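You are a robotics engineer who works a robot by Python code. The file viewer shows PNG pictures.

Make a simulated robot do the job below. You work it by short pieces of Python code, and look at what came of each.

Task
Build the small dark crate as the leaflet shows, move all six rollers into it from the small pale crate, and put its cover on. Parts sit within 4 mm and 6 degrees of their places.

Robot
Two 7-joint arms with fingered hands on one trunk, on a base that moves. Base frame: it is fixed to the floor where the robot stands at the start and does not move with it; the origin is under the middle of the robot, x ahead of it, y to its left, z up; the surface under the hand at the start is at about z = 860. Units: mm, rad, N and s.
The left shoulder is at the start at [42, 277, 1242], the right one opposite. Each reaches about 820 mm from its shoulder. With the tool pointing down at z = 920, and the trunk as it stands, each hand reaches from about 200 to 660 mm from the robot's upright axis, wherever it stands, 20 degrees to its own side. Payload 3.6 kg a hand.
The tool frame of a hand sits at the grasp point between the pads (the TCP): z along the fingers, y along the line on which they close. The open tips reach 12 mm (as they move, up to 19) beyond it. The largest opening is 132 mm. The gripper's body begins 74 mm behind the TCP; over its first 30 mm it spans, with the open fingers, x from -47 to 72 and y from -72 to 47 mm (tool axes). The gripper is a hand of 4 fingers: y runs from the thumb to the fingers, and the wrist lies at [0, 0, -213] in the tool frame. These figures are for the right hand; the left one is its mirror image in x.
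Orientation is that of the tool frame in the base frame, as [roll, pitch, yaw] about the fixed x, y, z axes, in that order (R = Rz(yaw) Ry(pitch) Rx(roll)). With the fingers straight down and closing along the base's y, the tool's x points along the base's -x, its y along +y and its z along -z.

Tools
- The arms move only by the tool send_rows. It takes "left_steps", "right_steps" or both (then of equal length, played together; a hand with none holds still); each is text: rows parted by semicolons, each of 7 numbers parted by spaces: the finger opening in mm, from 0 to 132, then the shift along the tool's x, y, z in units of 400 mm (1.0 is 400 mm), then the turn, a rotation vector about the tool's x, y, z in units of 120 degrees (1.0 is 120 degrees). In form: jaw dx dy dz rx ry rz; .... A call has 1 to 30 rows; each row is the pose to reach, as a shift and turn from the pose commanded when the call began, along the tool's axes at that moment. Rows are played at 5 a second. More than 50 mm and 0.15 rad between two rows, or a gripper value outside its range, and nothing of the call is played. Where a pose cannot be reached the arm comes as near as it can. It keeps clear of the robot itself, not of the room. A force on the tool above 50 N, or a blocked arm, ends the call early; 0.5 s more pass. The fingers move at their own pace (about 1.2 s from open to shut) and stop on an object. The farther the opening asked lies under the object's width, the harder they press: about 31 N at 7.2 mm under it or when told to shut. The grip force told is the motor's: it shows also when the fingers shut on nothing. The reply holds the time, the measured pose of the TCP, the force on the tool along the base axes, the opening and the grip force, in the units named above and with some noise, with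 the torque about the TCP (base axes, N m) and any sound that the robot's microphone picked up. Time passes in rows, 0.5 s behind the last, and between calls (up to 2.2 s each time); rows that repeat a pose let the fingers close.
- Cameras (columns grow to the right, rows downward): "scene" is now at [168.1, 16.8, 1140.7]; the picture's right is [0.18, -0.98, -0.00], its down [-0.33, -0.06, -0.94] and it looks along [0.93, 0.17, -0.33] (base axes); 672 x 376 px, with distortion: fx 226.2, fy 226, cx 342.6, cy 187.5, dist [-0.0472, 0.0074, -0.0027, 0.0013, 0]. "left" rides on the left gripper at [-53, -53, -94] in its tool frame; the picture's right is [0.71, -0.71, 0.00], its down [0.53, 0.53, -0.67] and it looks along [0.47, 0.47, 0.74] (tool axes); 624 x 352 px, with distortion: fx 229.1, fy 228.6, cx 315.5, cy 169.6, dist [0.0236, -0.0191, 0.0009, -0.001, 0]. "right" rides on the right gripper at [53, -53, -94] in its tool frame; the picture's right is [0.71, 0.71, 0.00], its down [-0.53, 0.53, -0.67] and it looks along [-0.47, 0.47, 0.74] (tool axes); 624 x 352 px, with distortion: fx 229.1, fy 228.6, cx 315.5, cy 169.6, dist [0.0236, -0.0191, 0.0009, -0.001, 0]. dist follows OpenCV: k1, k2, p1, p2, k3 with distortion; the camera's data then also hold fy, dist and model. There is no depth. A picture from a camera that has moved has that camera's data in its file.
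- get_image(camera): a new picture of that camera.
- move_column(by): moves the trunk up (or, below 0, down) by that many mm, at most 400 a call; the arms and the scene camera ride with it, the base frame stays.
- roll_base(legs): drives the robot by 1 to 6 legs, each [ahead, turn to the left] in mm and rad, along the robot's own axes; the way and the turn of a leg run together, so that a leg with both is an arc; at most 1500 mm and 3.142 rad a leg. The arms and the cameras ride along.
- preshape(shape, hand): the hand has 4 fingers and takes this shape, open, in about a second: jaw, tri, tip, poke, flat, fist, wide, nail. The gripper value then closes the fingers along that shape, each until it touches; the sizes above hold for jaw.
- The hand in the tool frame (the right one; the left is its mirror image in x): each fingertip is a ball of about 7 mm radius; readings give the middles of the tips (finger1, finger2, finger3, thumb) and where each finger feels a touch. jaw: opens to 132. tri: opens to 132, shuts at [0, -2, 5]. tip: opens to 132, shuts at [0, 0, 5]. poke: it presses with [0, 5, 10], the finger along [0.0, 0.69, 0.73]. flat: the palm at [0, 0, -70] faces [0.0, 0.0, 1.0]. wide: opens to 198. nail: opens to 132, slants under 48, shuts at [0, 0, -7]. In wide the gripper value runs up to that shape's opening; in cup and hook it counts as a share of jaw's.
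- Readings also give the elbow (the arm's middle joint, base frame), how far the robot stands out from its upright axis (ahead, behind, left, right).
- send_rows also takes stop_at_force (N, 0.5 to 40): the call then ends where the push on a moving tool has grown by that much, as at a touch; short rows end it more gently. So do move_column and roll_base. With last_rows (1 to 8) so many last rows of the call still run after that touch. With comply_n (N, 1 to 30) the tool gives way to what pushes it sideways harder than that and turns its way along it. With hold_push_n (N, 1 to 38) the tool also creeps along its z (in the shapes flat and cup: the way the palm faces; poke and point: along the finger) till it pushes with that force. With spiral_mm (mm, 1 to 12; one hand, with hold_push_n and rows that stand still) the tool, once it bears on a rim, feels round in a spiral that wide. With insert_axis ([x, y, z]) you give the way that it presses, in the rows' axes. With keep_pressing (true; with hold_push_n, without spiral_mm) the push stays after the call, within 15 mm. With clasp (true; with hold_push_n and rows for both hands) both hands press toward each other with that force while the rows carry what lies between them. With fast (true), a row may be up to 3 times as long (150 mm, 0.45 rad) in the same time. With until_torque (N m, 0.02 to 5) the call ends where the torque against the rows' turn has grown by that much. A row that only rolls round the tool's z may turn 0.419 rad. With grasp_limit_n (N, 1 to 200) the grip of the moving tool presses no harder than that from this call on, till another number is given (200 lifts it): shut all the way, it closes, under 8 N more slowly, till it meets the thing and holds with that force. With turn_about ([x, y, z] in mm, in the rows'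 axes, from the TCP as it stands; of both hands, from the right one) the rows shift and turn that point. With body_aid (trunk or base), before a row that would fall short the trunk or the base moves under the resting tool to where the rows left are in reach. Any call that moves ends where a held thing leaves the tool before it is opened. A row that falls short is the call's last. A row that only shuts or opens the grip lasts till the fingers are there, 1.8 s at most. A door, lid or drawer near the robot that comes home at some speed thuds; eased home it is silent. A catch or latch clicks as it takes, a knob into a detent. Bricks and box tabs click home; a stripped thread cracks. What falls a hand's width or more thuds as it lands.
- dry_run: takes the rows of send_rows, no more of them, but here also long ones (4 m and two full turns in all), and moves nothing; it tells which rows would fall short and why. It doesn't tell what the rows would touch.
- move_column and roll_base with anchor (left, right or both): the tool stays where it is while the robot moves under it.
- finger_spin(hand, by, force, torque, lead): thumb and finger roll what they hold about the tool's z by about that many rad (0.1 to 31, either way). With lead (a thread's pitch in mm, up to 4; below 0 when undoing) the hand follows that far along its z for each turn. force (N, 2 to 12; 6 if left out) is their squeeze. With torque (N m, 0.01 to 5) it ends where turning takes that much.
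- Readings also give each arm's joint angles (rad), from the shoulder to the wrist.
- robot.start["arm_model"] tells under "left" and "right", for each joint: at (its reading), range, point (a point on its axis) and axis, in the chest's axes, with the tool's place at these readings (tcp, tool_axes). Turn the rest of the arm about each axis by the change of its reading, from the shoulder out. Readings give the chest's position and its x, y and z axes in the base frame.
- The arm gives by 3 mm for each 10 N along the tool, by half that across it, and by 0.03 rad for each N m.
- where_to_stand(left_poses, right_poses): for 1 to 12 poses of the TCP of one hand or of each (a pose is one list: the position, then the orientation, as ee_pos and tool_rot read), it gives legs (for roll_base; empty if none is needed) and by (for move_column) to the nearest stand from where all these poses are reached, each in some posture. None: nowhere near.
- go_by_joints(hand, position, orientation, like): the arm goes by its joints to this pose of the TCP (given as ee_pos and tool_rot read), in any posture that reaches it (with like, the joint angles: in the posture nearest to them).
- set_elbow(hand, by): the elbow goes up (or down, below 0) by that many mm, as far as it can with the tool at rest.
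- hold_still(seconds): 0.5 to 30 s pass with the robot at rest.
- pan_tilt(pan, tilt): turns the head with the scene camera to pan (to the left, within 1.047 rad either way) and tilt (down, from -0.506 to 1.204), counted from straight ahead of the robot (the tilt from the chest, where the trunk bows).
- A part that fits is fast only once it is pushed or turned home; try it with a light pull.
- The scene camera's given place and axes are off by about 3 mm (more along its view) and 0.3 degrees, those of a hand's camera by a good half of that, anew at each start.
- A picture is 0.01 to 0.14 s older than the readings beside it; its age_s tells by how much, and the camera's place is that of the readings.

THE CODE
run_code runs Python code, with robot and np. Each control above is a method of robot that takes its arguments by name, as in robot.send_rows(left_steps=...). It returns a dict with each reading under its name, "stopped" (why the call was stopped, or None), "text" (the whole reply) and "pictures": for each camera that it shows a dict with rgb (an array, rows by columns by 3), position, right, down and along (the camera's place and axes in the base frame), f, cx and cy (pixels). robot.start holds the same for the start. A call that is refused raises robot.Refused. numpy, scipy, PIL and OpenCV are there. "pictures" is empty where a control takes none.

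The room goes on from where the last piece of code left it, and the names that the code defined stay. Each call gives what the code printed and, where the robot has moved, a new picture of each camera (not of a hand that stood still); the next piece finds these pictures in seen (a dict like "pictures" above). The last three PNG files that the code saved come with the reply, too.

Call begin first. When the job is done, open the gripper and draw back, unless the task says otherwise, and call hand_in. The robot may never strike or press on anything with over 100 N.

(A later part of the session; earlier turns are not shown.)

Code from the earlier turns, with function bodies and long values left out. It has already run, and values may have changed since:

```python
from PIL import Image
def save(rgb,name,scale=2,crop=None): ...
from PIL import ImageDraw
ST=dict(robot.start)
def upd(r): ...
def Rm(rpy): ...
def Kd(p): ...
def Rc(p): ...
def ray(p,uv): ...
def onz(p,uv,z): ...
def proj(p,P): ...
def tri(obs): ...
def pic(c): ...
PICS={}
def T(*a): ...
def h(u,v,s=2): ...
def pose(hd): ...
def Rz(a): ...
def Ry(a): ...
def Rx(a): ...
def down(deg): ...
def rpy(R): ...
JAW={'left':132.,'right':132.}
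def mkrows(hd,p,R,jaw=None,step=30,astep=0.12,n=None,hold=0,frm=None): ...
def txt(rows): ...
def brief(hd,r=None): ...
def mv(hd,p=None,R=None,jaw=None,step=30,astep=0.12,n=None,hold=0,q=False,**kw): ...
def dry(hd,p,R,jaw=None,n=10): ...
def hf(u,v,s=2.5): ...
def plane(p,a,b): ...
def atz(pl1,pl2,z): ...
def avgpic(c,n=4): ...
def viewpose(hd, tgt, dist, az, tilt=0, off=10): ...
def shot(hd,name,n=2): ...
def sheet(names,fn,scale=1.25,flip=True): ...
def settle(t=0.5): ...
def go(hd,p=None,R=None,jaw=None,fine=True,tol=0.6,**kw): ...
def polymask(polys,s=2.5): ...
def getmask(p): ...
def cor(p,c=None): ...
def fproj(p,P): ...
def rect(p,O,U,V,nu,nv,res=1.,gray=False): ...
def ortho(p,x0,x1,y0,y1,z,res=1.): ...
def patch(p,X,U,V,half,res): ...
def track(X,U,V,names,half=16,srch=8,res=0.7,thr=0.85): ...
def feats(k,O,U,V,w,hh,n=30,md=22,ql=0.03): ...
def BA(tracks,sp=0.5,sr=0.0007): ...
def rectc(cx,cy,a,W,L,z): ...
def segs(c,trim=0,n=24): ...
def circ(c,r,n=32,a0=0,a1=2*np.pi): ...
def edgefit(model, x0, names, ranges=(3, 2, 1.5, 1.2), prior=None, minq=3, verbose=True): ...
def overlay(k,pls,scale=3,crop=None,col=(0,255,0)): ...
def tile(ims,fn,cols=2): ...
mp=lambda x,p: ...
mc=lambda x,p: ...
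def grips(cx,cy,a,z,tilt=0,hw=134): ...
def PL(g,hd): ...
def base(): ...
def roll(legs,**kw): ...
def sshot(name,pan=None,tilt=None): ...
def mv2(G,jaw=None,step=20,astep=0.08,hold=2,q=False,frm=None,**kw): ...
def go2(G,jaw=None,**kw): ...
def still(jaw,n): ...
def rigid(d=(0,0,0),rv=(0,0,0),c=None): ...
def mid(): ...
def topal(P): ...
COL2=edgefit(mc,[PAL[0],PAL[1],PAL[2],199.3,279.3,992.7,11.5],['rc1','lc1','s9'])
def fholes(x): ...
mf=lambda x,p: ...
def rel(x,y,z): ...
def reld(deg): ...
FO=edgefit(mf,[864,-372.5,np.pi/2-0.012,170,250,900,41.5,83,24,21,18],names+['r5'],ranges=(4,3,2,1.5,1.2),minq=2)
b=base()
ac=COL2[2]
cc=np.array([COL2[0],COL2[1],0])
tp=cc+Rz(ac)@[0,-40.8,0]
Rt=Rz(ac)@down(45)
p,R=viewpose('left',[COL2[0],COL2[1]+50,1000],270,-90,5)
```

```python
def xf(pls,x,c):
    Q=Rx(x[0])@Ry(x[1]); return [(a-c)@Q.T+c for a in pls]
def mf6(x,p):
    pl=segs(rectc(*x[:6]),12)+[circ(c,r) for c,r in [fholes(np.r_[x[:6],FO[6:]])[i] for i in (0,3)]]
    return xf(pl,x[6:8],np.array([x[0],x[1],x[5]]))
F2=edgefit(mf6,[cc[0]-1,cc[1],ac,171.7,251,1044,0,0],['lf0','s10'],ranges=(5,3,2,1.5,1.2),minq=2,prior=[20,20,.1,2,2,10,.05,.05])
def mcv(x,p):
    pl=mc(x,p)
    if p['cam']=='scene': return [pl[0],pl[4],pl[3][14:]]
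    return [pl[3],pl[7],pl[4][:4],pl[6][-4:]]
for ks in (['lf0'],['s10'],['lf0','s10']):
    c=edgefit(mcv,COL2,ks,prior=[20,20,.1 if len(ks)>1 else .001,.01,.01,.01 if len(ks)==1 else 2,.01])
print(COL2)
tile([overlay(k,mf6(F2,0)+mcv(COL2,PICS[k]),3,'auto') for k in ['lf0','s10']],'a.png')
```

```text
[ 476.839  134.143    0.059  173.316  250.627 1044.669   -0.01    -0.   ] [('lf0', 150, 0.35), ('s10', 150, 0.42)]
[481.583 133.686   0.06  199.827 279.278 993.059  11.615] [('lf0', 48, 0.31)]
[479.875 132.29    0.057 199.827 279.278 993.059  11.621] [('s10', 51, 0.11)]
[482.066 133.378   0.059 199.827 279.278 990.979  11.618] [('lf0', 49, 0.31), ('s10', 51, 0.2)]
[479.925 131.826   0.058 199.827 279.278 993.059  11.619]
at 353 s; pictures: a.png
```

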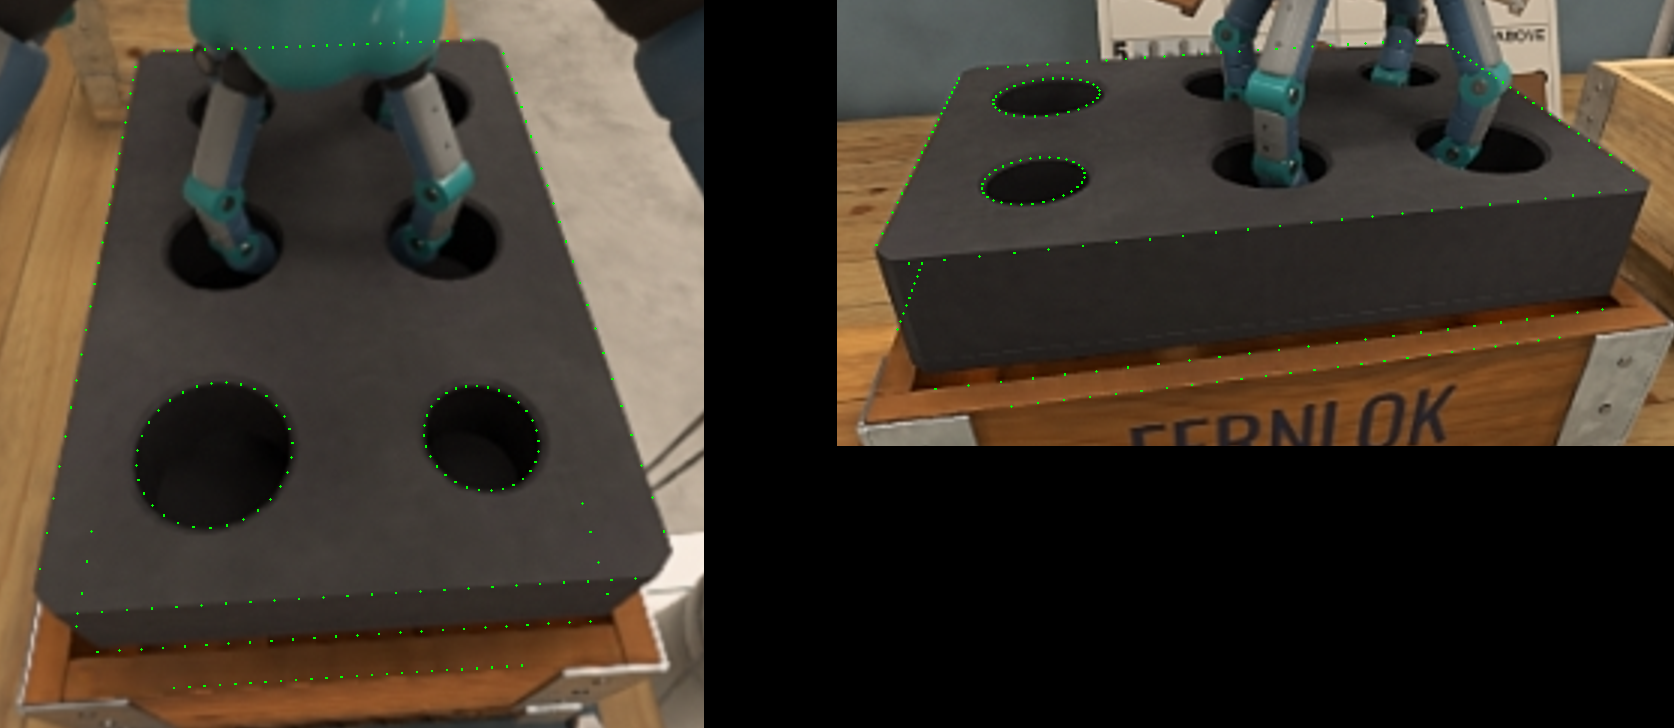

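```python
p,R=pose('right'); mv('right',p+[3.3,-1.5,-4],Rx(0.008)@R,step=2,hold=3,stop_at_force=3); settle(1); brief('right')
shot('left','lf1'); sshot('s11')
F3=edgefit(mf6,F2+[3.3,-1.5,0,0,0,-4,0.008,0],['lf1','s11'],ranges=(3,2,1.5,1.2),minq=2,prior=[20,20,.1,2,2,10,.05,.05])
for k in ['lf1','s11']: c=edgefit(mcv,COL2,[k],prior=[20,20,.001,.01,.01,.01,.01])
save(PICS['lf1']['rgb'][::-1,::-1].copy(),'a.png',5,(180,200,450,351)); save(PICS['s11']['rgb'],'b.png',5,(200,150,520,290))
```

```text
right t 354.7 p [ 484.4   89.5 1027.8] rpy [ 3.128  0.01  -2.295] F [-0.8, -0.7, -1.6] T [-0.06, 0.0, -0.04] w 69.5 g 16.4 stop None
   > right_touch: [[35.0, 0.2, 4.8], [-0.1, 38.6, 5.3], [-36.7, 0.1, 5.6], [-0.1, -38.6, 4.3]]
   > right joints allow a turn about the tool's z of: [4.014, -1.92]
right t 355.7 p [ 484.5   89.6 1028.1] rpy [ 3.128  0.01  -2.295] F [0.5, -0.1, -0.5] T [-0.03, 0.01, -0.01] w 69.5 g 17.0 stop None
[ 480.623  132.29     0.06   173.147  250.397 1040.655   -0.002    0.002] [('lf1', 152, 0.29), ('s11', 151, 0.41)]
[481.542 133.577   0.06  199.827 279.278 993.059  11.616] [('lf1', 48, 0.25)]
[479.933 132.04    0.057 199.827 279.278 993.059  11.621] [('s11', 54, 0.11)]
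at 356 s; pictures: scene, right, a.png, b.png
```

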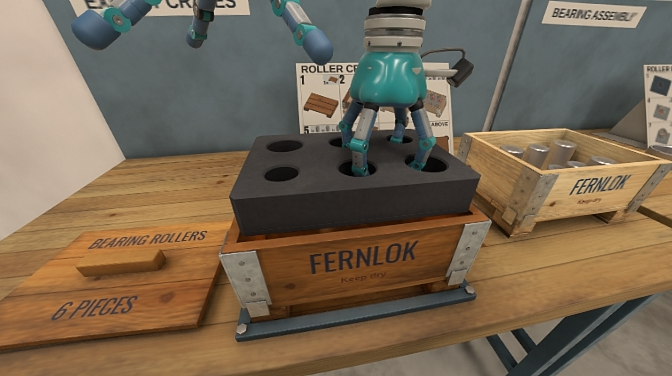

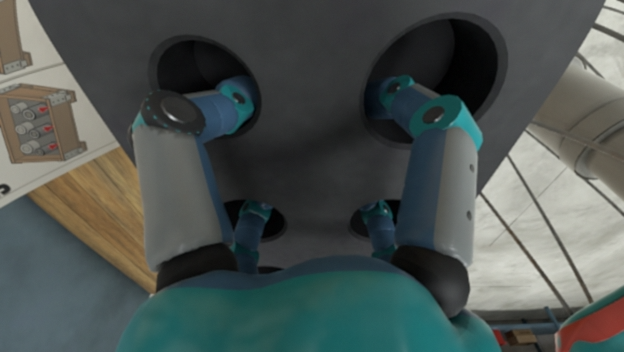

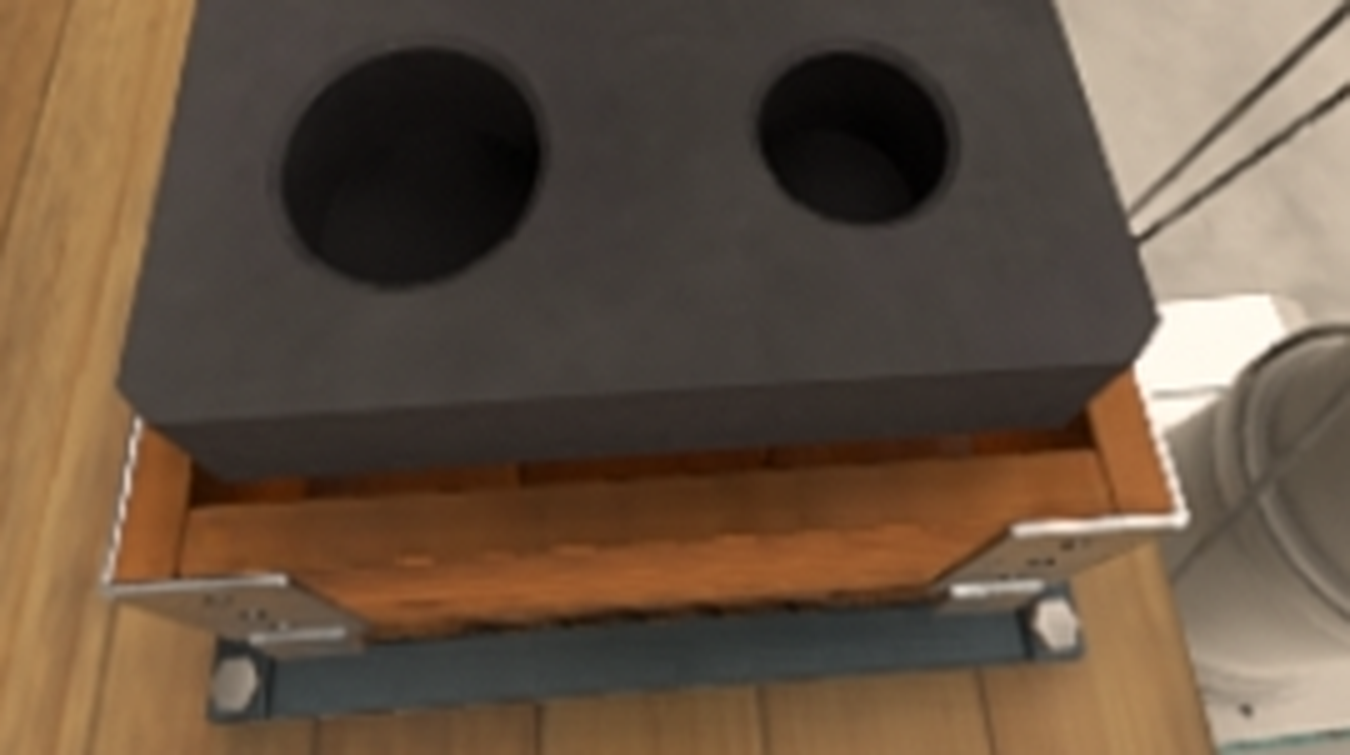

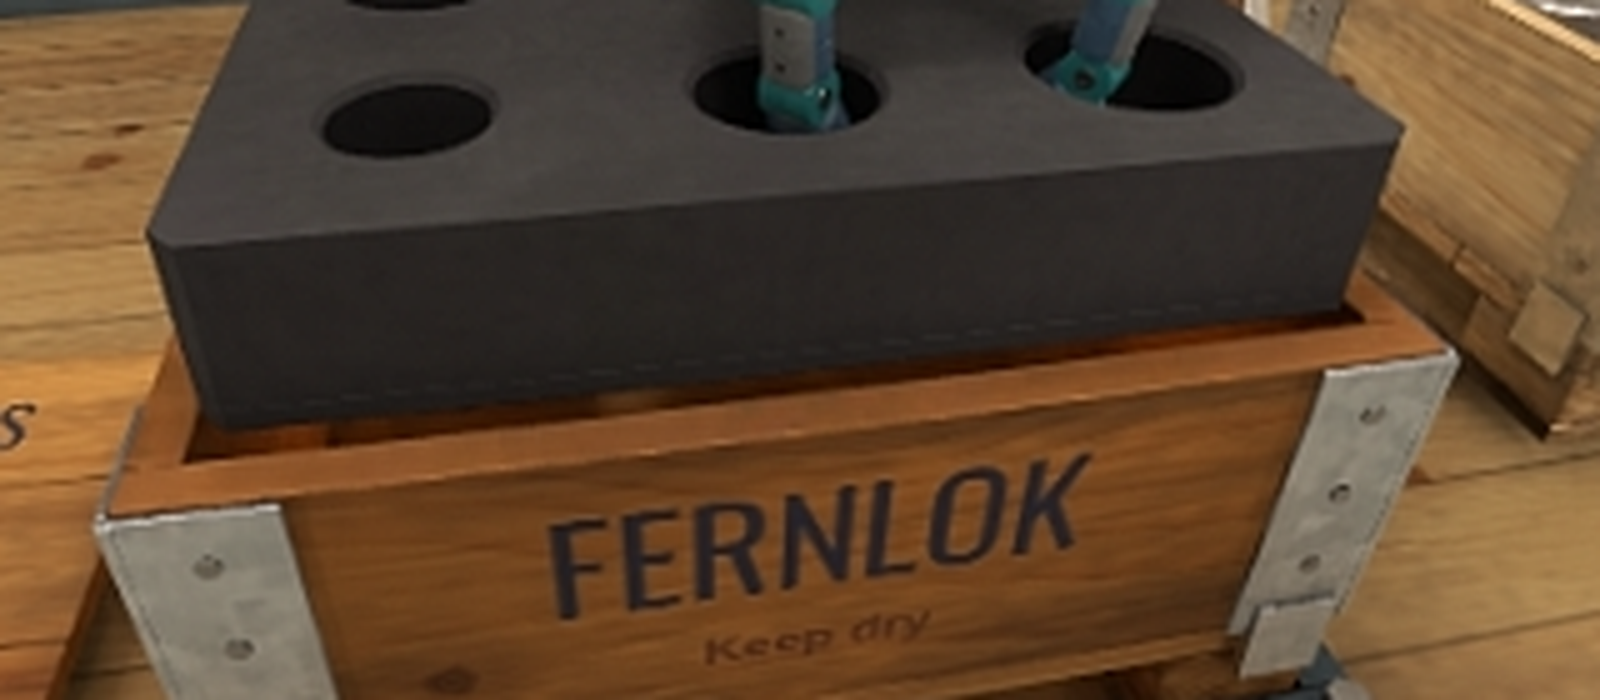

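```python
p0,R0=pose('right')
r=mv('right',p0+[0,0,-22],R0,step=2,stop_at_force=3)
if not r['stopped']:
    r=mv('right',[p0[0],p0[1],928],R0,step=4,stop_at_force=4)
settle(); brief('right')
```

```text
right t 359.3 p [ 485.1   88.9 1004.7] rpy [ 3.13   0.01  -2.295] F [-1.3, -0.3, -0.6] T [-0.07, -0.01, -0.01] w 69.5 g 16.4 stop None
   > right_touch: [[34.7, 0.2, 5.1], [-0.3, 39.4, 5.1], [-36.8, -0.5, 5.4], [-0.9, -39.1, 5.7]]
   > right joints allow a turn about the tool's z of: [4.014, -1.92]
right t 363.9 p [482.4  90.5 934.7] rpy [ 3.134  0.006 -2.298] F [-0.2, 0.6, 1.1] T [-0.14, 0.0, -0.02] w 69.5 g 16.2 stop stopped in row 20 (right hand): the force on the tool changed by as much as was asked; the commanded pose now lies on the row's line, as far along as the tool got
   > right_touch: [[35.4, -0.1, 5.6], [0.0, 39.2, 5.7], [-37.7, 0.2, 5.1], [-0.3, -39.1, 4.7]]
   > right joints allow a turn about the tool's z of: [4.363, -1.92]
   > stopped in row 20 (right hand): the force on the tool changed by as much as was asked; the commanded pose now lies on the row's line, as far along as the tool got
right t 364.4 p [482.4  90.4 934.7] rpy [ 3.134  0.008 -2.295] F [0.4, 1.3, 0.0] T [-0.08, -0.05, -0.03] w 69.5 g 16.7 stop None
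at 364 s; pictures: scene, right
```

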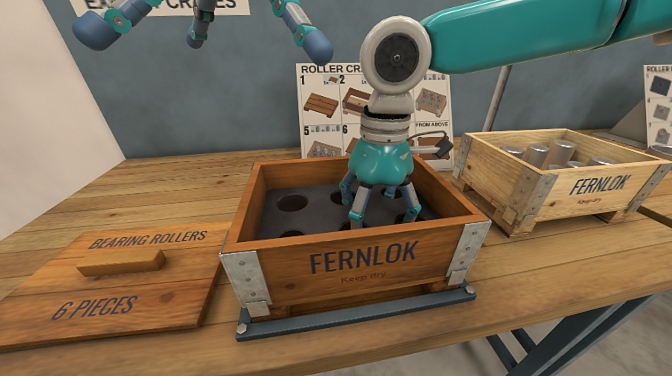

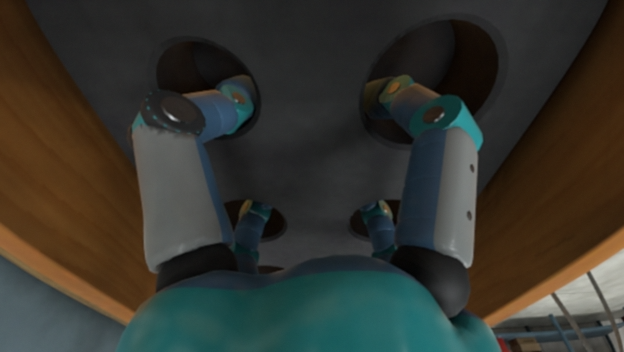

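```python
p,R=pose('right'); mv('right',p+[0,0,-1.5],R,n=2,hold=3)
mv('right',jaw=100,hold=4)
p,R=pose('right'); mv('right',p+[0,0,35],R,step=6,stop_at_force=4,q=True)
mv('right',p+[0,0,150],R,step=20,q=True)
go('left',[440,480,1170],down(120),fine=False)
upd(robot.preshape(shape='wide',hand='right')); JAW['right']=198
C3=[COL2[0],COL2[1],945]
p,R=viewpose('right',C3,310,90,20); go('right',p,R,fine=False); settle(1); shot('right','rg0')
p,R=viewpose('right',C3,310,130,20); go('right',p,R,fine=False); settle(1); shot('right','rg1')
go('right',[480,-150,1150],down(45),fine=False)
p,R=viewpose('left',C3,310,-90,20); go('left',p,R,fine=False); settle(1); shot('left','lg0')
go('left',[440,480,1170],down(120),fine=False)
sheet(['rg0','rg1','lg0'],'a.png')
```

```text
right t 365.9 p [482.9  90.  934.5] rpy [ 3.134  0.009 -2.295] F [-1.9, 1.3, 4.4] T [-0.11, -0.03, -0.02] w 69.5 g 16.0 stop None
   > right_touch: [[35.2, 0.5, 5.0], [0.4, 38.8, 5.0], [-36.4, -0.3, 5.0], [0.4, -38.5, 4.5]]
   > right joints allow a turn about the tool's z of: [4.363, -1.92]
right t 369.1 p [483.6  90.6 933.9] rpy [ 3.132  0.008 -2.297] F [0.2, -0.1, -0.4] T [-0.02, -0.02, 0.05] w 96.3 g 0.1 stop None
   > right joints allow a turn about the tool's z of: [4.363, -1.92]
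left t 386.3 p [ 481.2  167.6 1133.3] rpy [-2.897  0.237 -0.765] F [-1.3, -0.1, 0.9] T [-0.04, 0.02, -0.03] w 195.7 g 0.1 stop None
   > left hand out of reach, approached as far as the arm can: row 11 (row 11: the arm would meet the robot's body; short by 11.0 mm and 0.017 rad)
   > left joints allow a turn about the tool's z of: [4.887, 0.0]
at 390 s; pictures: scene, right, left, a.png
```

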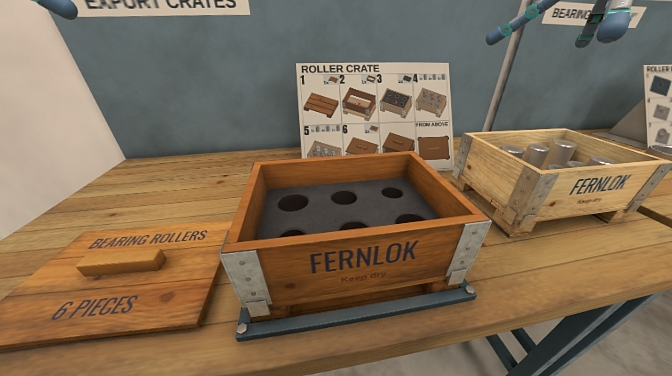

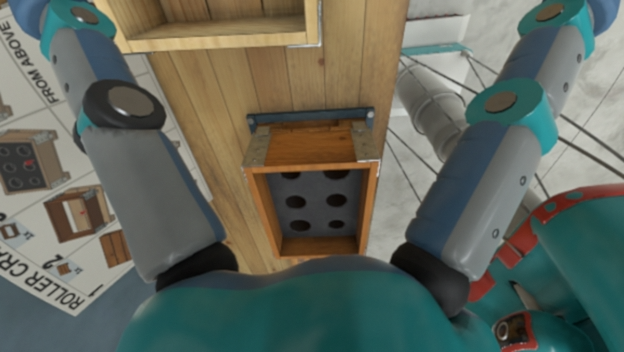

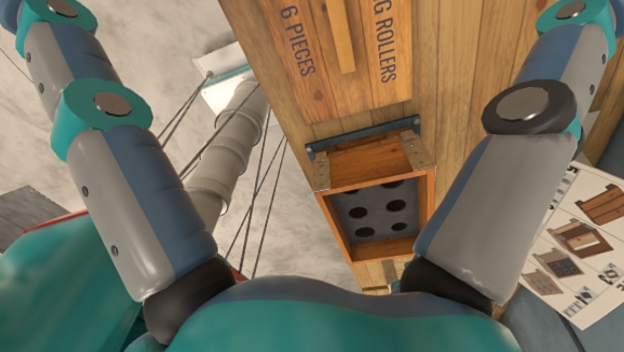

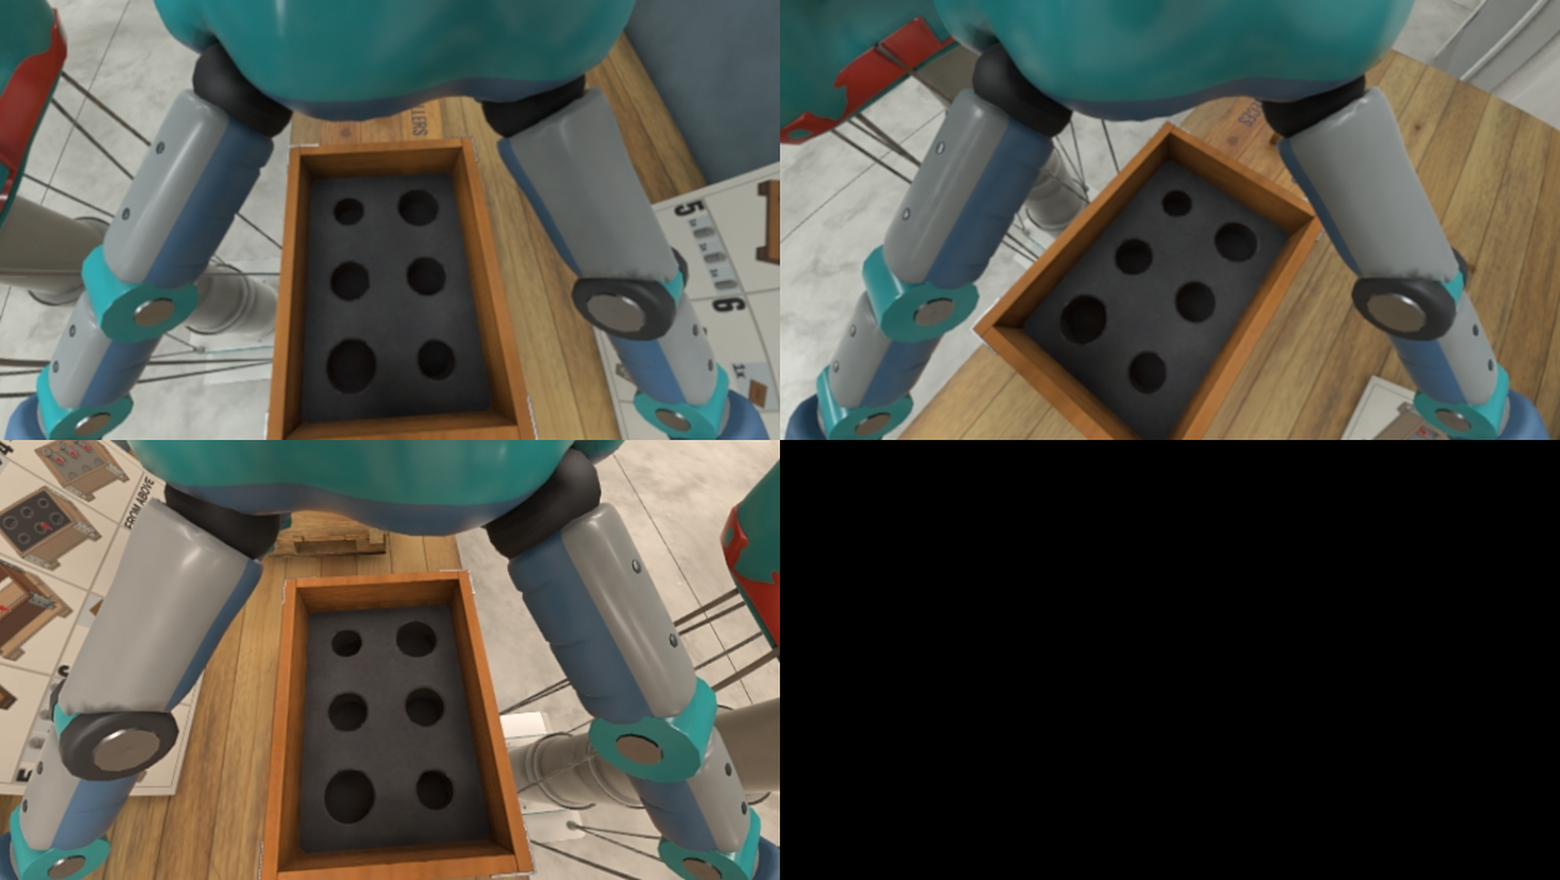

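```python
mh=lambda x,p: [circ(c,r) for c,r in fholes(x)]
FO2=edgefit(mh,[479,132.5,0.06,172,251,945,41,82,23.5,20.6,17.5],['rg0','rg1','lg0'],minq=2,prior=[20,20,.1,.01,.01,10,5,5,5,5,5])
COL3=edgefit(mc,COL2,['rg0','rg1','lg0'])
for k in ['rg0','rg1','lg0']:
    a=edgefit(mh,FO2,[k],minq=2,prior=[20,20,.1]+[.001]*8,verbose=False); b=edgefit(mc,COL3,[k],prior=[20,20,.1]+[.001]*4,verbose=False); print(k,a[:3],b[:3])
PC=[570,-297,970]; names=[]
for i,(az,t,d) in enumerate([(0,20,290),(90,15,300),(50,15,300),(-35,15,300)]):
    p,R=viewpose('right',PC,d,az,t); ok=go('right',p,R,fine=False); settle(1); print(p,ok); shot('right','rr%d'%i); names.append('rr%d'%i)
sheet(names,'a.png')
```

```text
[479.018 130.713   0.059 172.    251.    940.398  41.513  83.088  23.988  21.038  17.917] [('rg0', 192, 0.1), ('rg1', 192, 0.29), ('lg0', 191, 0.3)]
[479.863 131.608   0.057 202.314 283.652 989.109  11.772] [('rg0', 158, 0.2), ('rg1', 171, 0.3), ('lg0', 161, 0.3)]
rg0 [478.916 130.834   0.059] [479.69  131.895   0.057]
rg1 [478.691 130.435   0.059] [479.585 131.391   0.056]
lg0 [479.518 130.847   0.06 ] [480.315 131.729   0.059]
[ 547.989 -297.    1139.696] True
[ 570.    -336.641 1146.695] True
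[ 544.519 -327.367 1146.695] True
[ 537.528 -274.263 1146.695] True
at 406 s; pictures: scene, right, a.png
```

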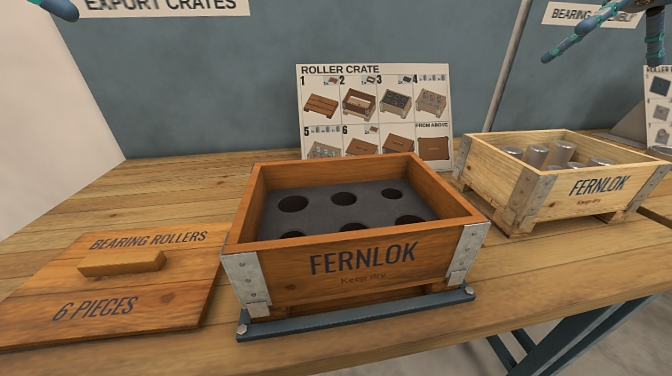

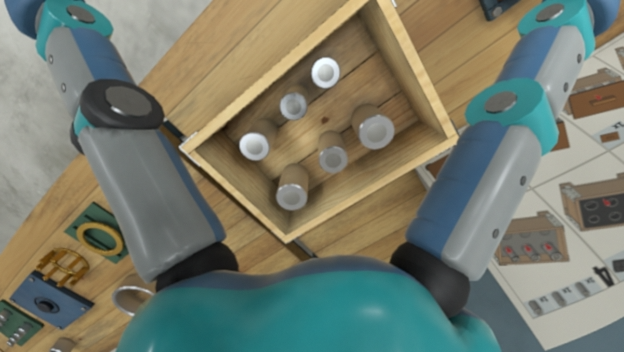

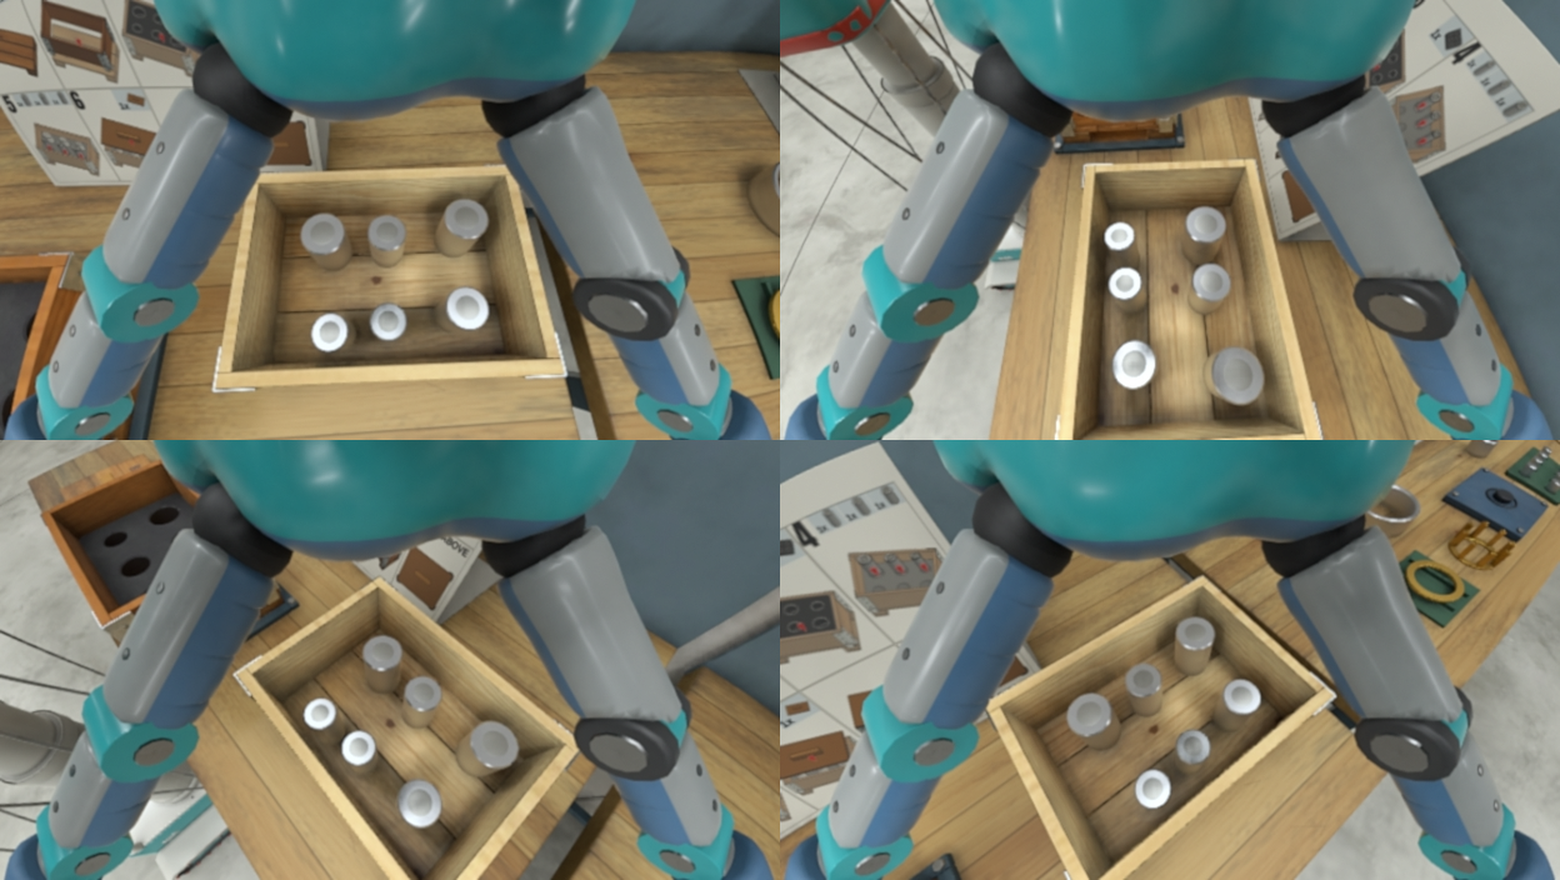

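```python
FO2=edgefit(mh,[479,131,0.06,172,251,945,41,82,23.7,20.7,17.7],['rg0','rg1','lg0'],minq=2,prior=[20,20,.1,.01,.01,.01,5,5,5,5,5])
COL3=edgefit(mc,[480,131.7,.058,199.6,279.6,993,11.6],['rg0','rg1','lg0','rc1','lc1','s9'],prior=[20,20,.1,.01,.01,5,1])
pix={'BL':[(323,233),(1206,224),(382,653),(1089,716)],'BM':[(386,234),(1211,283),(422,695),(1143,680)],'BR':[(466,219),(1238,375),(494,746),(1196,635)],
'FL':[(329,331),(1119,236),(320,713),(1153,788)],'FM':[(388,322),(1125,283),(358,747),(1193,746)],'FR':[(467,308),(1134,364),(420,804),(1242,696)]}
RO={}
for k,v in pix.items():
    X,e=tri([(cor(PICS['rr%d'%i]),np.array(hf(u%780,w%440,1.25))) for i,(u,w) in enumerate(v)])
    r0={'BL':22,'BM':19,'BR':22,'FL':16,'FM':16,'FR':19}[k]
    RO[k]=edgefit(lambda x,p:[circ(x[:3],x[3])],[*X,r0],names+['r4'],ranges=(2,1.5,1.2))
    print(k,X)
PALE=edgefit(mc,[570,-297,0.05,200,280,993,11.6],names+['r4','s4','s2'],ranges=(6,4,3,2,1.5))
tile([overlay(k,[circ(x[:3],x[3]) for x in RO.values()]+mc(PALE,0),3,'auto') for k in names],'a.png')
```

```text
[479.09  130.462   0.059 172.    251.    943.124  41.169  82.436  23.801  20.818  17.79 ] [('rg0', 192, 0.2), ('rg1', 192, 0.29), ('lg0', 190, 0.5)]
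[480.068 131.23    0.057 199.605 279.597 992.649  11.667] [('rg0', 160, 0.29), ('rg1', 175, 0.48), ('lg0', 135, 0.38), ('rc1', 146, 0.26), ('lc1', 153, 0.39), ('s9', 187, 0.19)]
[ 615.636 -235.784  976.529   22.15 ] [('rr0', 32, 0.2), ('rr1', 31, 0.18), ('rr2', 32, 0.59), ('rr3', 31, 0.2), ('r4', 32, 0.45)]
BL [ 616.532 -234.673  971.316]
[ 617.054 -301.729  975.675   19.126] [('rr0', 31, 0.35), ('rr1', 32, 0.33), ('rr2', 30, 0.58), ('rr3', 29, 0.31), ('r4', 31, 0.42)]
BM [ 617.004 -302.085  970.832]
[ 632.751 -385.359  975.611   22.907] [('rr0', 32, 0.41), ('rr1', 29, 0.19), ('rr2', 30, 0.79), ('rr3', 32, 0.36), ('r4', 27, 0.46)]
BR [ 633.814 -387.027  969.619]
[ 519.982 -250.296  977.624   15.823] [('rr0', 32, 0.21), ('rr1', 32, 0.1), ('rr2', 32, 0.5), ('rr3', 32, 0.4), ('r4', 32, 0.1)]
FL [ 520.279 -250.413  976.786]
[ 529.281 -303.073  977.435   15.868] [('rr0', 32, 0.35), ('rr1', 32, 0.19), ('rr2', 32, 0.59), ('rr3', 31, 0.41), ('r4', 32, 0.21)]
FM [ 529.096 -303.027  976.469]
[ 541.488 -376.641  976.473   18.86 ] [('rr0', 32, 0.21), ('rr1', 32, 0.18), ('rr2', 31, 0.72), ('rr3', 32, 0.59), ('r4', 32, 0.69)]
FR [ 541.359 -377.343  974.603]
[ 571.164 -301.326    0.039  196.99   277.566  994.275   10.496] [('rr0', 171, 0.49), ('rr1', 122, 0.4), ('rr2', 165, 0.36), ('rr3', 175, 0.35), ('r4', 166, 0.3), ('s4', 130, 0.19), ('s2', 130, 0.22)]
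at 406 s; pictures: a.png
```

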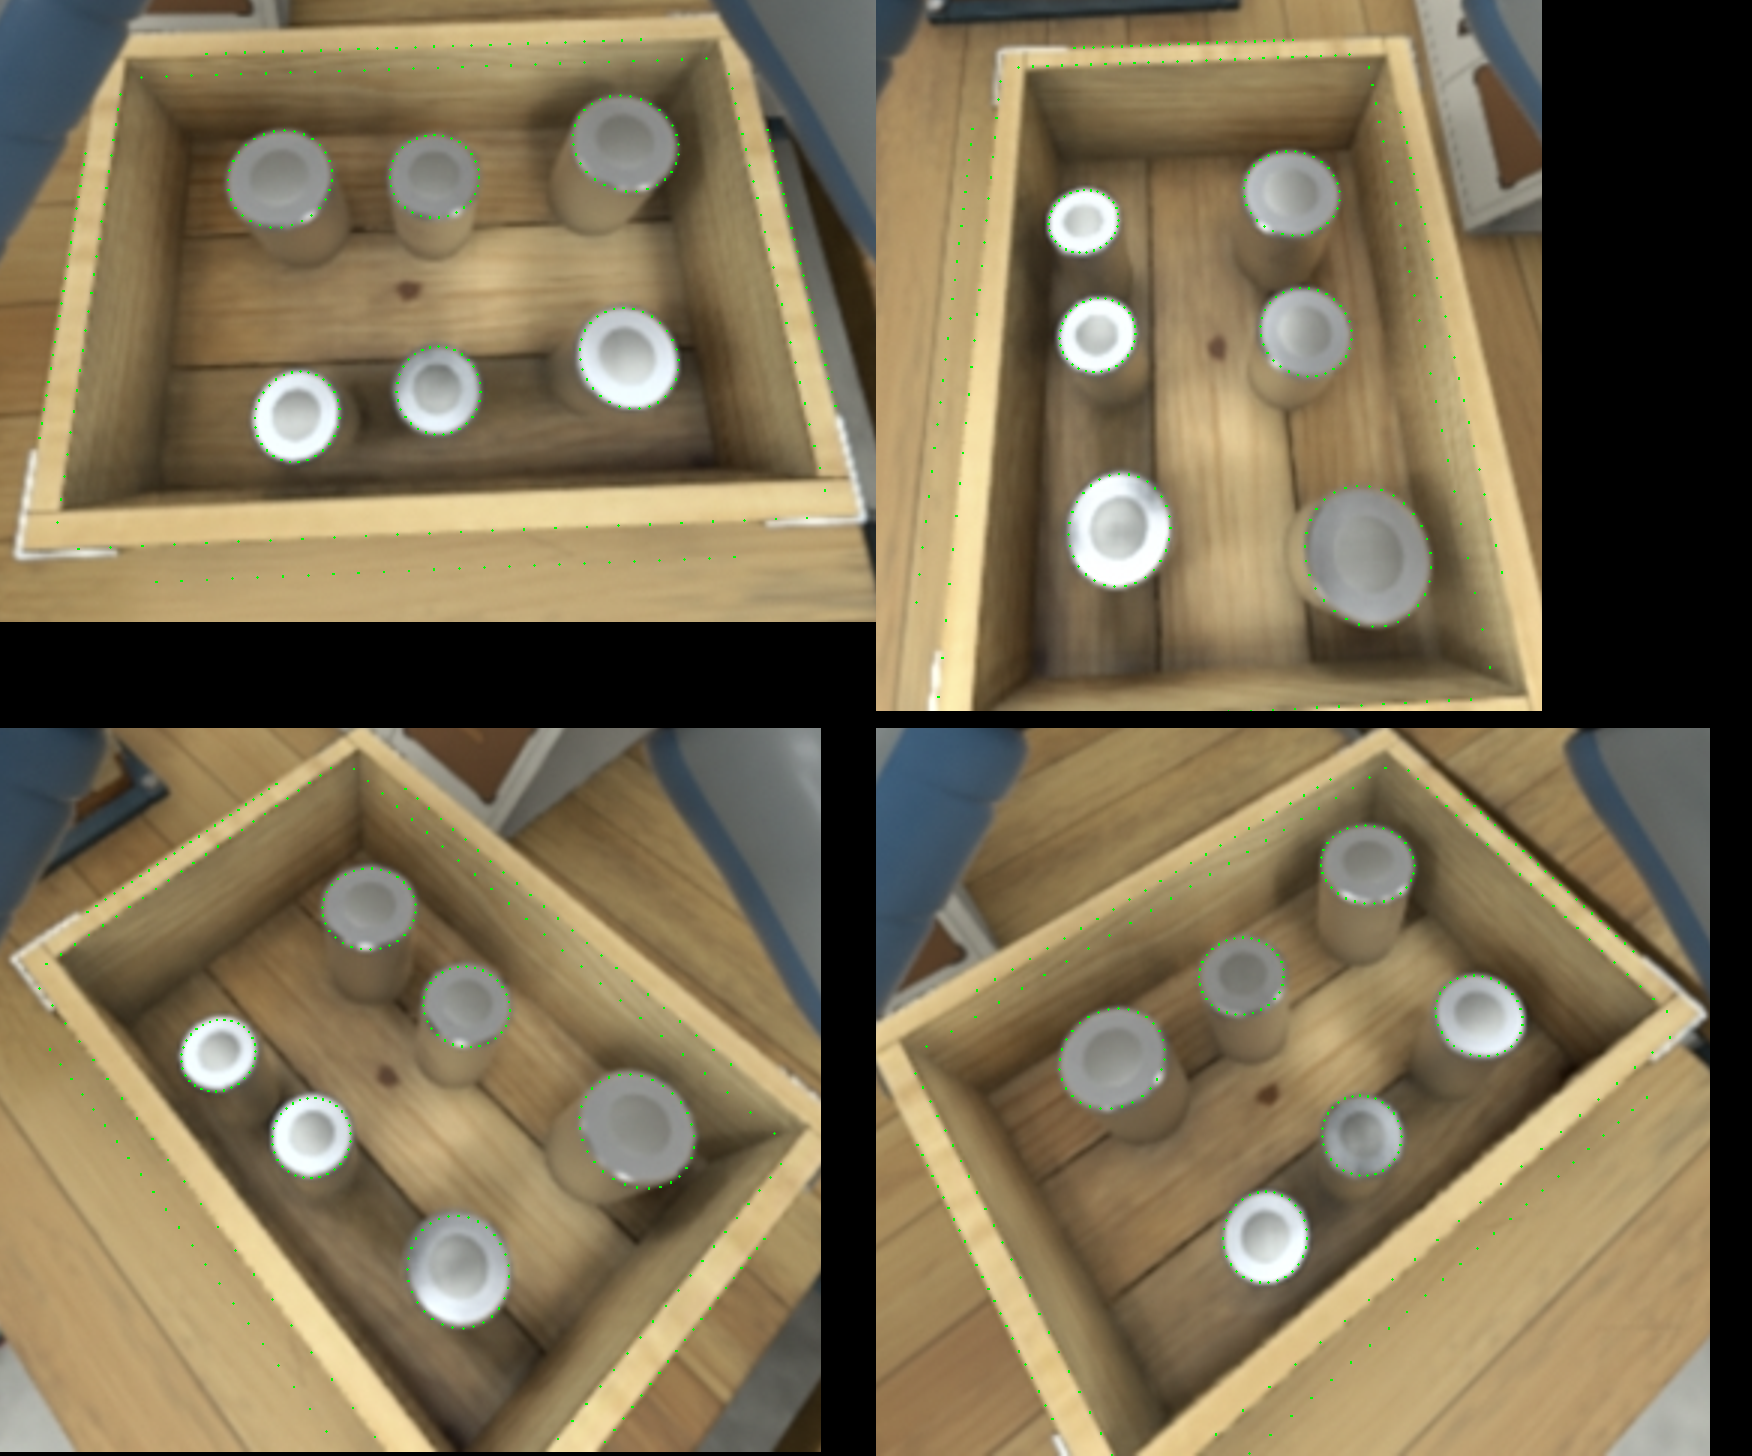

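```python
PALE=edgefit(mc,[582,-301,0.045,200,280,993,11.6],names+['r4','s4','s2'],ranges=(5,4,3,2,1.5))
for k,x in RO.items():
    q=(x[:3]-[PALE[0],PALE[1],0])@Rz(PALE[2]); print(k,q[:2],'to walls',88-abs(q[0]),128-abs(q[1]))
upd(robot.preshape(shape='jaw',hand='right')); JAW['right']=132
go('right',[440,60,1130],down(0),jaw=40,fine=False); settle(1)
ims=[]
for w in (40,52):
    mv('right',jaw=w,hold=4,q=True); settle(); sshot('sf%d'%w,-0.4,0.2); p,R=pose('right'); print(ST['right_width'],ST['right_fingertips'])
    im=rect(cor(PICS['sf%d'%w]),p+R@[0,70,-100],-R[:,1],R[:,2],700,625,0.2)[0]; im=Image.fromarray(im); d=ImageDraw.Draw(im)
    for g in range(-70,71,10): d.line([(70-g)*5,0,(70-g)*5,625],fill=(255,255,0) if g%50 else (255,0,0)); d.text(((70-g)*5+2,2),str(g))
    for g in range(-100,26,10): d.line([0,(g+100)*5,700,(g+100)*5],fill=(255,255,0) if g%50 else (255,0,0)); d.text((2,(g+100)*5+2),str(g))
    ims.append(im)
tile(ims,'a.png')
```

```text
[ 582.094 -300.956    0.038  197.941  278.469  993.785   10.949] [('rr0', 183, 0.31), ('rr1', 148, 0.25), ('rr2', 183, 0.49), ('rr3', 191, 0.31), ('r4', 192, 0.2), ('s4', 168, 0.16), ('s2', 151, 0.14)]
BL [36.009 63.842] to walls 51.9906884171598 64.15770168050022
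BM [34.905 -2.109] to walls 53.09467741766665 125.8910214604426
BR [ 47.394 -86.278] to walls 40.60559449211826 41.722115916151566
FL [-60.13   52.997] to walls 27.87024598344847 75.00300969073605
FM [-52.855  -0.097] to walls 35.14499428747366 127.90341544238464
FR [-43.469 -74.077] to walls 44.53082158162814 53.92278710046256
39.5 [[25.3, -0.1, 5.4], [0.4, 25.6, 5.7], [-26.2, 0.9, 5.6], [0.3, -27.0, 4.6]]
52.0 [[31.7, -0.7, 4.7], [-0.2, 32.5, 5.0], [-31.8, 0.3, 5.1], [-0.1, -33.5, 4.8]]
at 418 s; pictures: scene, right, a.png
```

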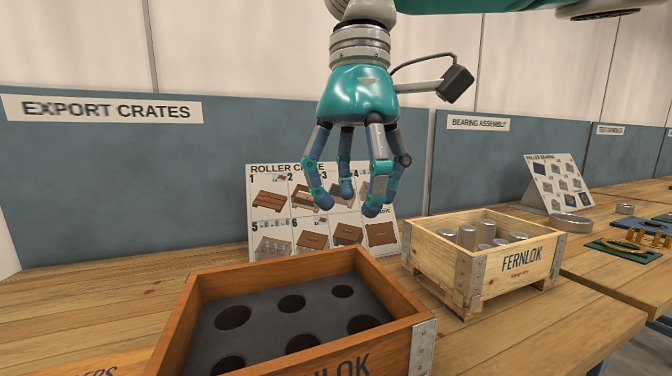

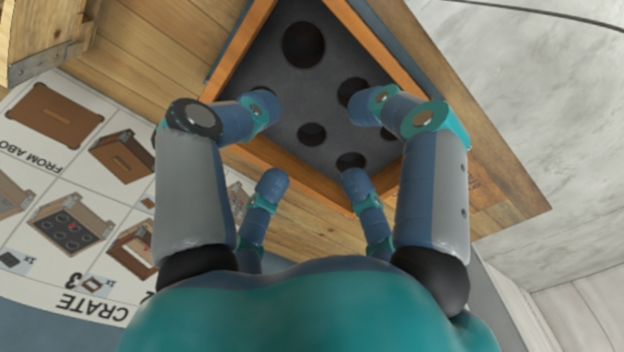

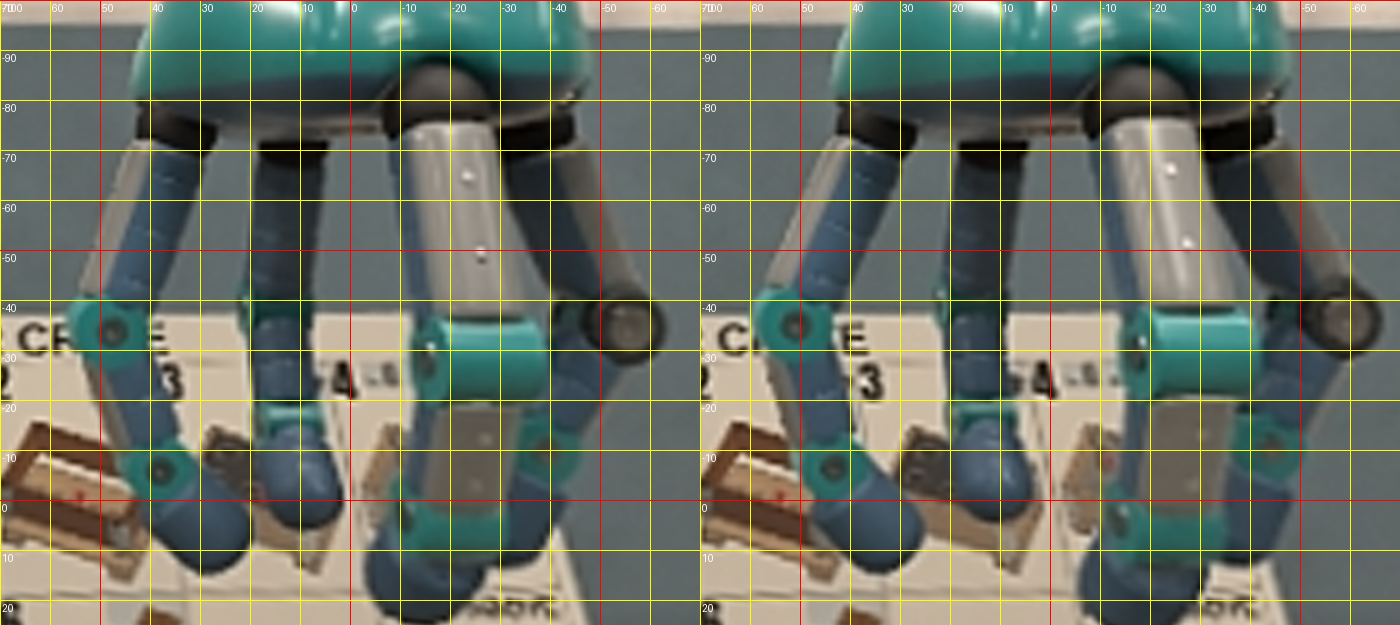

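```python
def tips(hd='right'): return np.array(ST[hd+'_fingertips'],float)
def pick_approach(xy,dia,R,ztop=977.5,gap=9):
    go('right',[xy[0],xy[1],1085],R,jaw=dia+gap,fine=False)
    go('right',[xy[0],xy[1],1003],R,step=15,tol=0.9); brief('right')
def pick_grip(xy,dia,R,z=970,f=30):
    p,_=pose('right')
    r=mv('right',[xy[0],xy[1],z],R,step=4,stop_at_force=3,hold=2,q=True)
    if r['stopped']: return False
    settle(); brief('right')
    r=upd(robot.send_rows(right_steps=still(dia-14,6),grasp_limit_n=f)); JAW['right']=dia-14; brief('right',r); print(tips())
    p,R1=pose('right')
    r=mv('right',p+[0,0,12],step=3,hold=2,q=True); settle(1); brief('right',r)
    return True
Rp=Rz(PALE[2])@down(45)
pick_approach(RO['BL'],44,Rp)
shot('right','pk'); PICS['pk']['mask']=np.ones((352,624),np.uint8)
overlay('pk',[circ([*x[:2],977.5],x[3]) for x in RO.values()],2).save('a.png')
```

```text
right t 425.9 p [ 615.5 -235.4 1002.5] rpy [-3.141  0.004 -2.314] F [-0.2, -0.6, 0.4] T [0.02, 0.01, 0.01] w 52.4 g 0.0 stop None
at 426 s; pictures: scene, right, a.png
```

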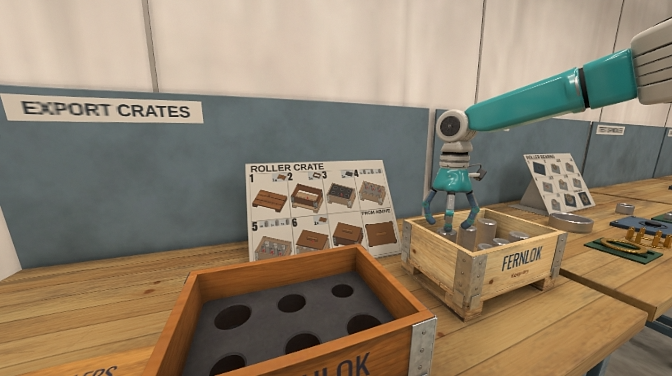

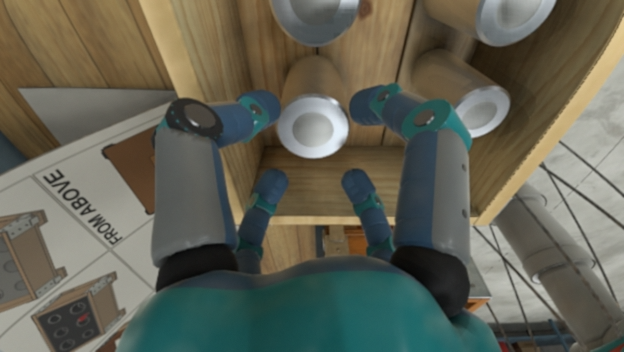

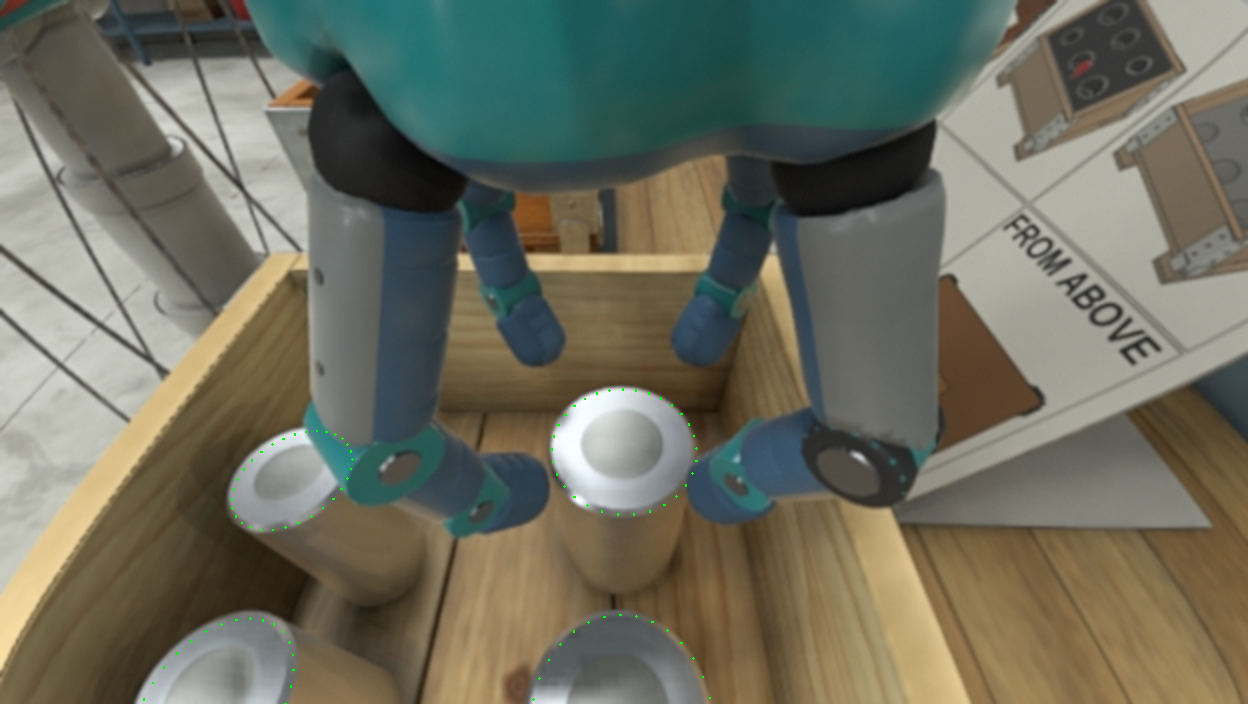

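```python
pick_grip(RO['BL'],44,Rp,z=970)
```

```text
right t 428.9 p [ 614.3 -235.2  969.2] rpy [-3.139  0.    -2.323] F [-1.0, -0.2, 0.6] T [-0.02, 0.02, -0.05] w 52.4 g 0.1 stop None
right t 431.5 p [ 614.2 -235.7  969.3] rpy [-3.141  0.    -2.323] F [-0.5, 0.3, -4.3] T [0.02, -0.06, -0.01] w 44.1 g 30.1 stop None
   > right_touch: [[21.2, -0.8, 4.0], [-1.7, 22.1, 3.8], [-24.1, -1.0, 3.9], [-1.0, -23.4, 3.9]]
   > right joints allow a turn about the tool's z of: [5.061, -0.873]
[[ 25.1   0.8   4.2]
 [  0.1  25.    4.8]
 [-27.5   0.2   4. ]
 [  0.  -26.4   4.1]]
right t 435.1 p [ 614.3 -234.6  982.7] rpy [-3.141  0.    -2.323] F [-0.5, -0.5, -8.8] T [0.0, 0.05, 0.01] w 44.1 g 30.0 stop None
   > right_touch: [[20.7, -1.4, 4.2], [-0.9, 21.7, 3.5], [-24.4, -1.1, 4.2], [-1.4, -24.1, 3.9]]
   > right joints allow a turn about the tool's z of: [5.061, -0.873]
at 435 s; pictures: scene, right
```

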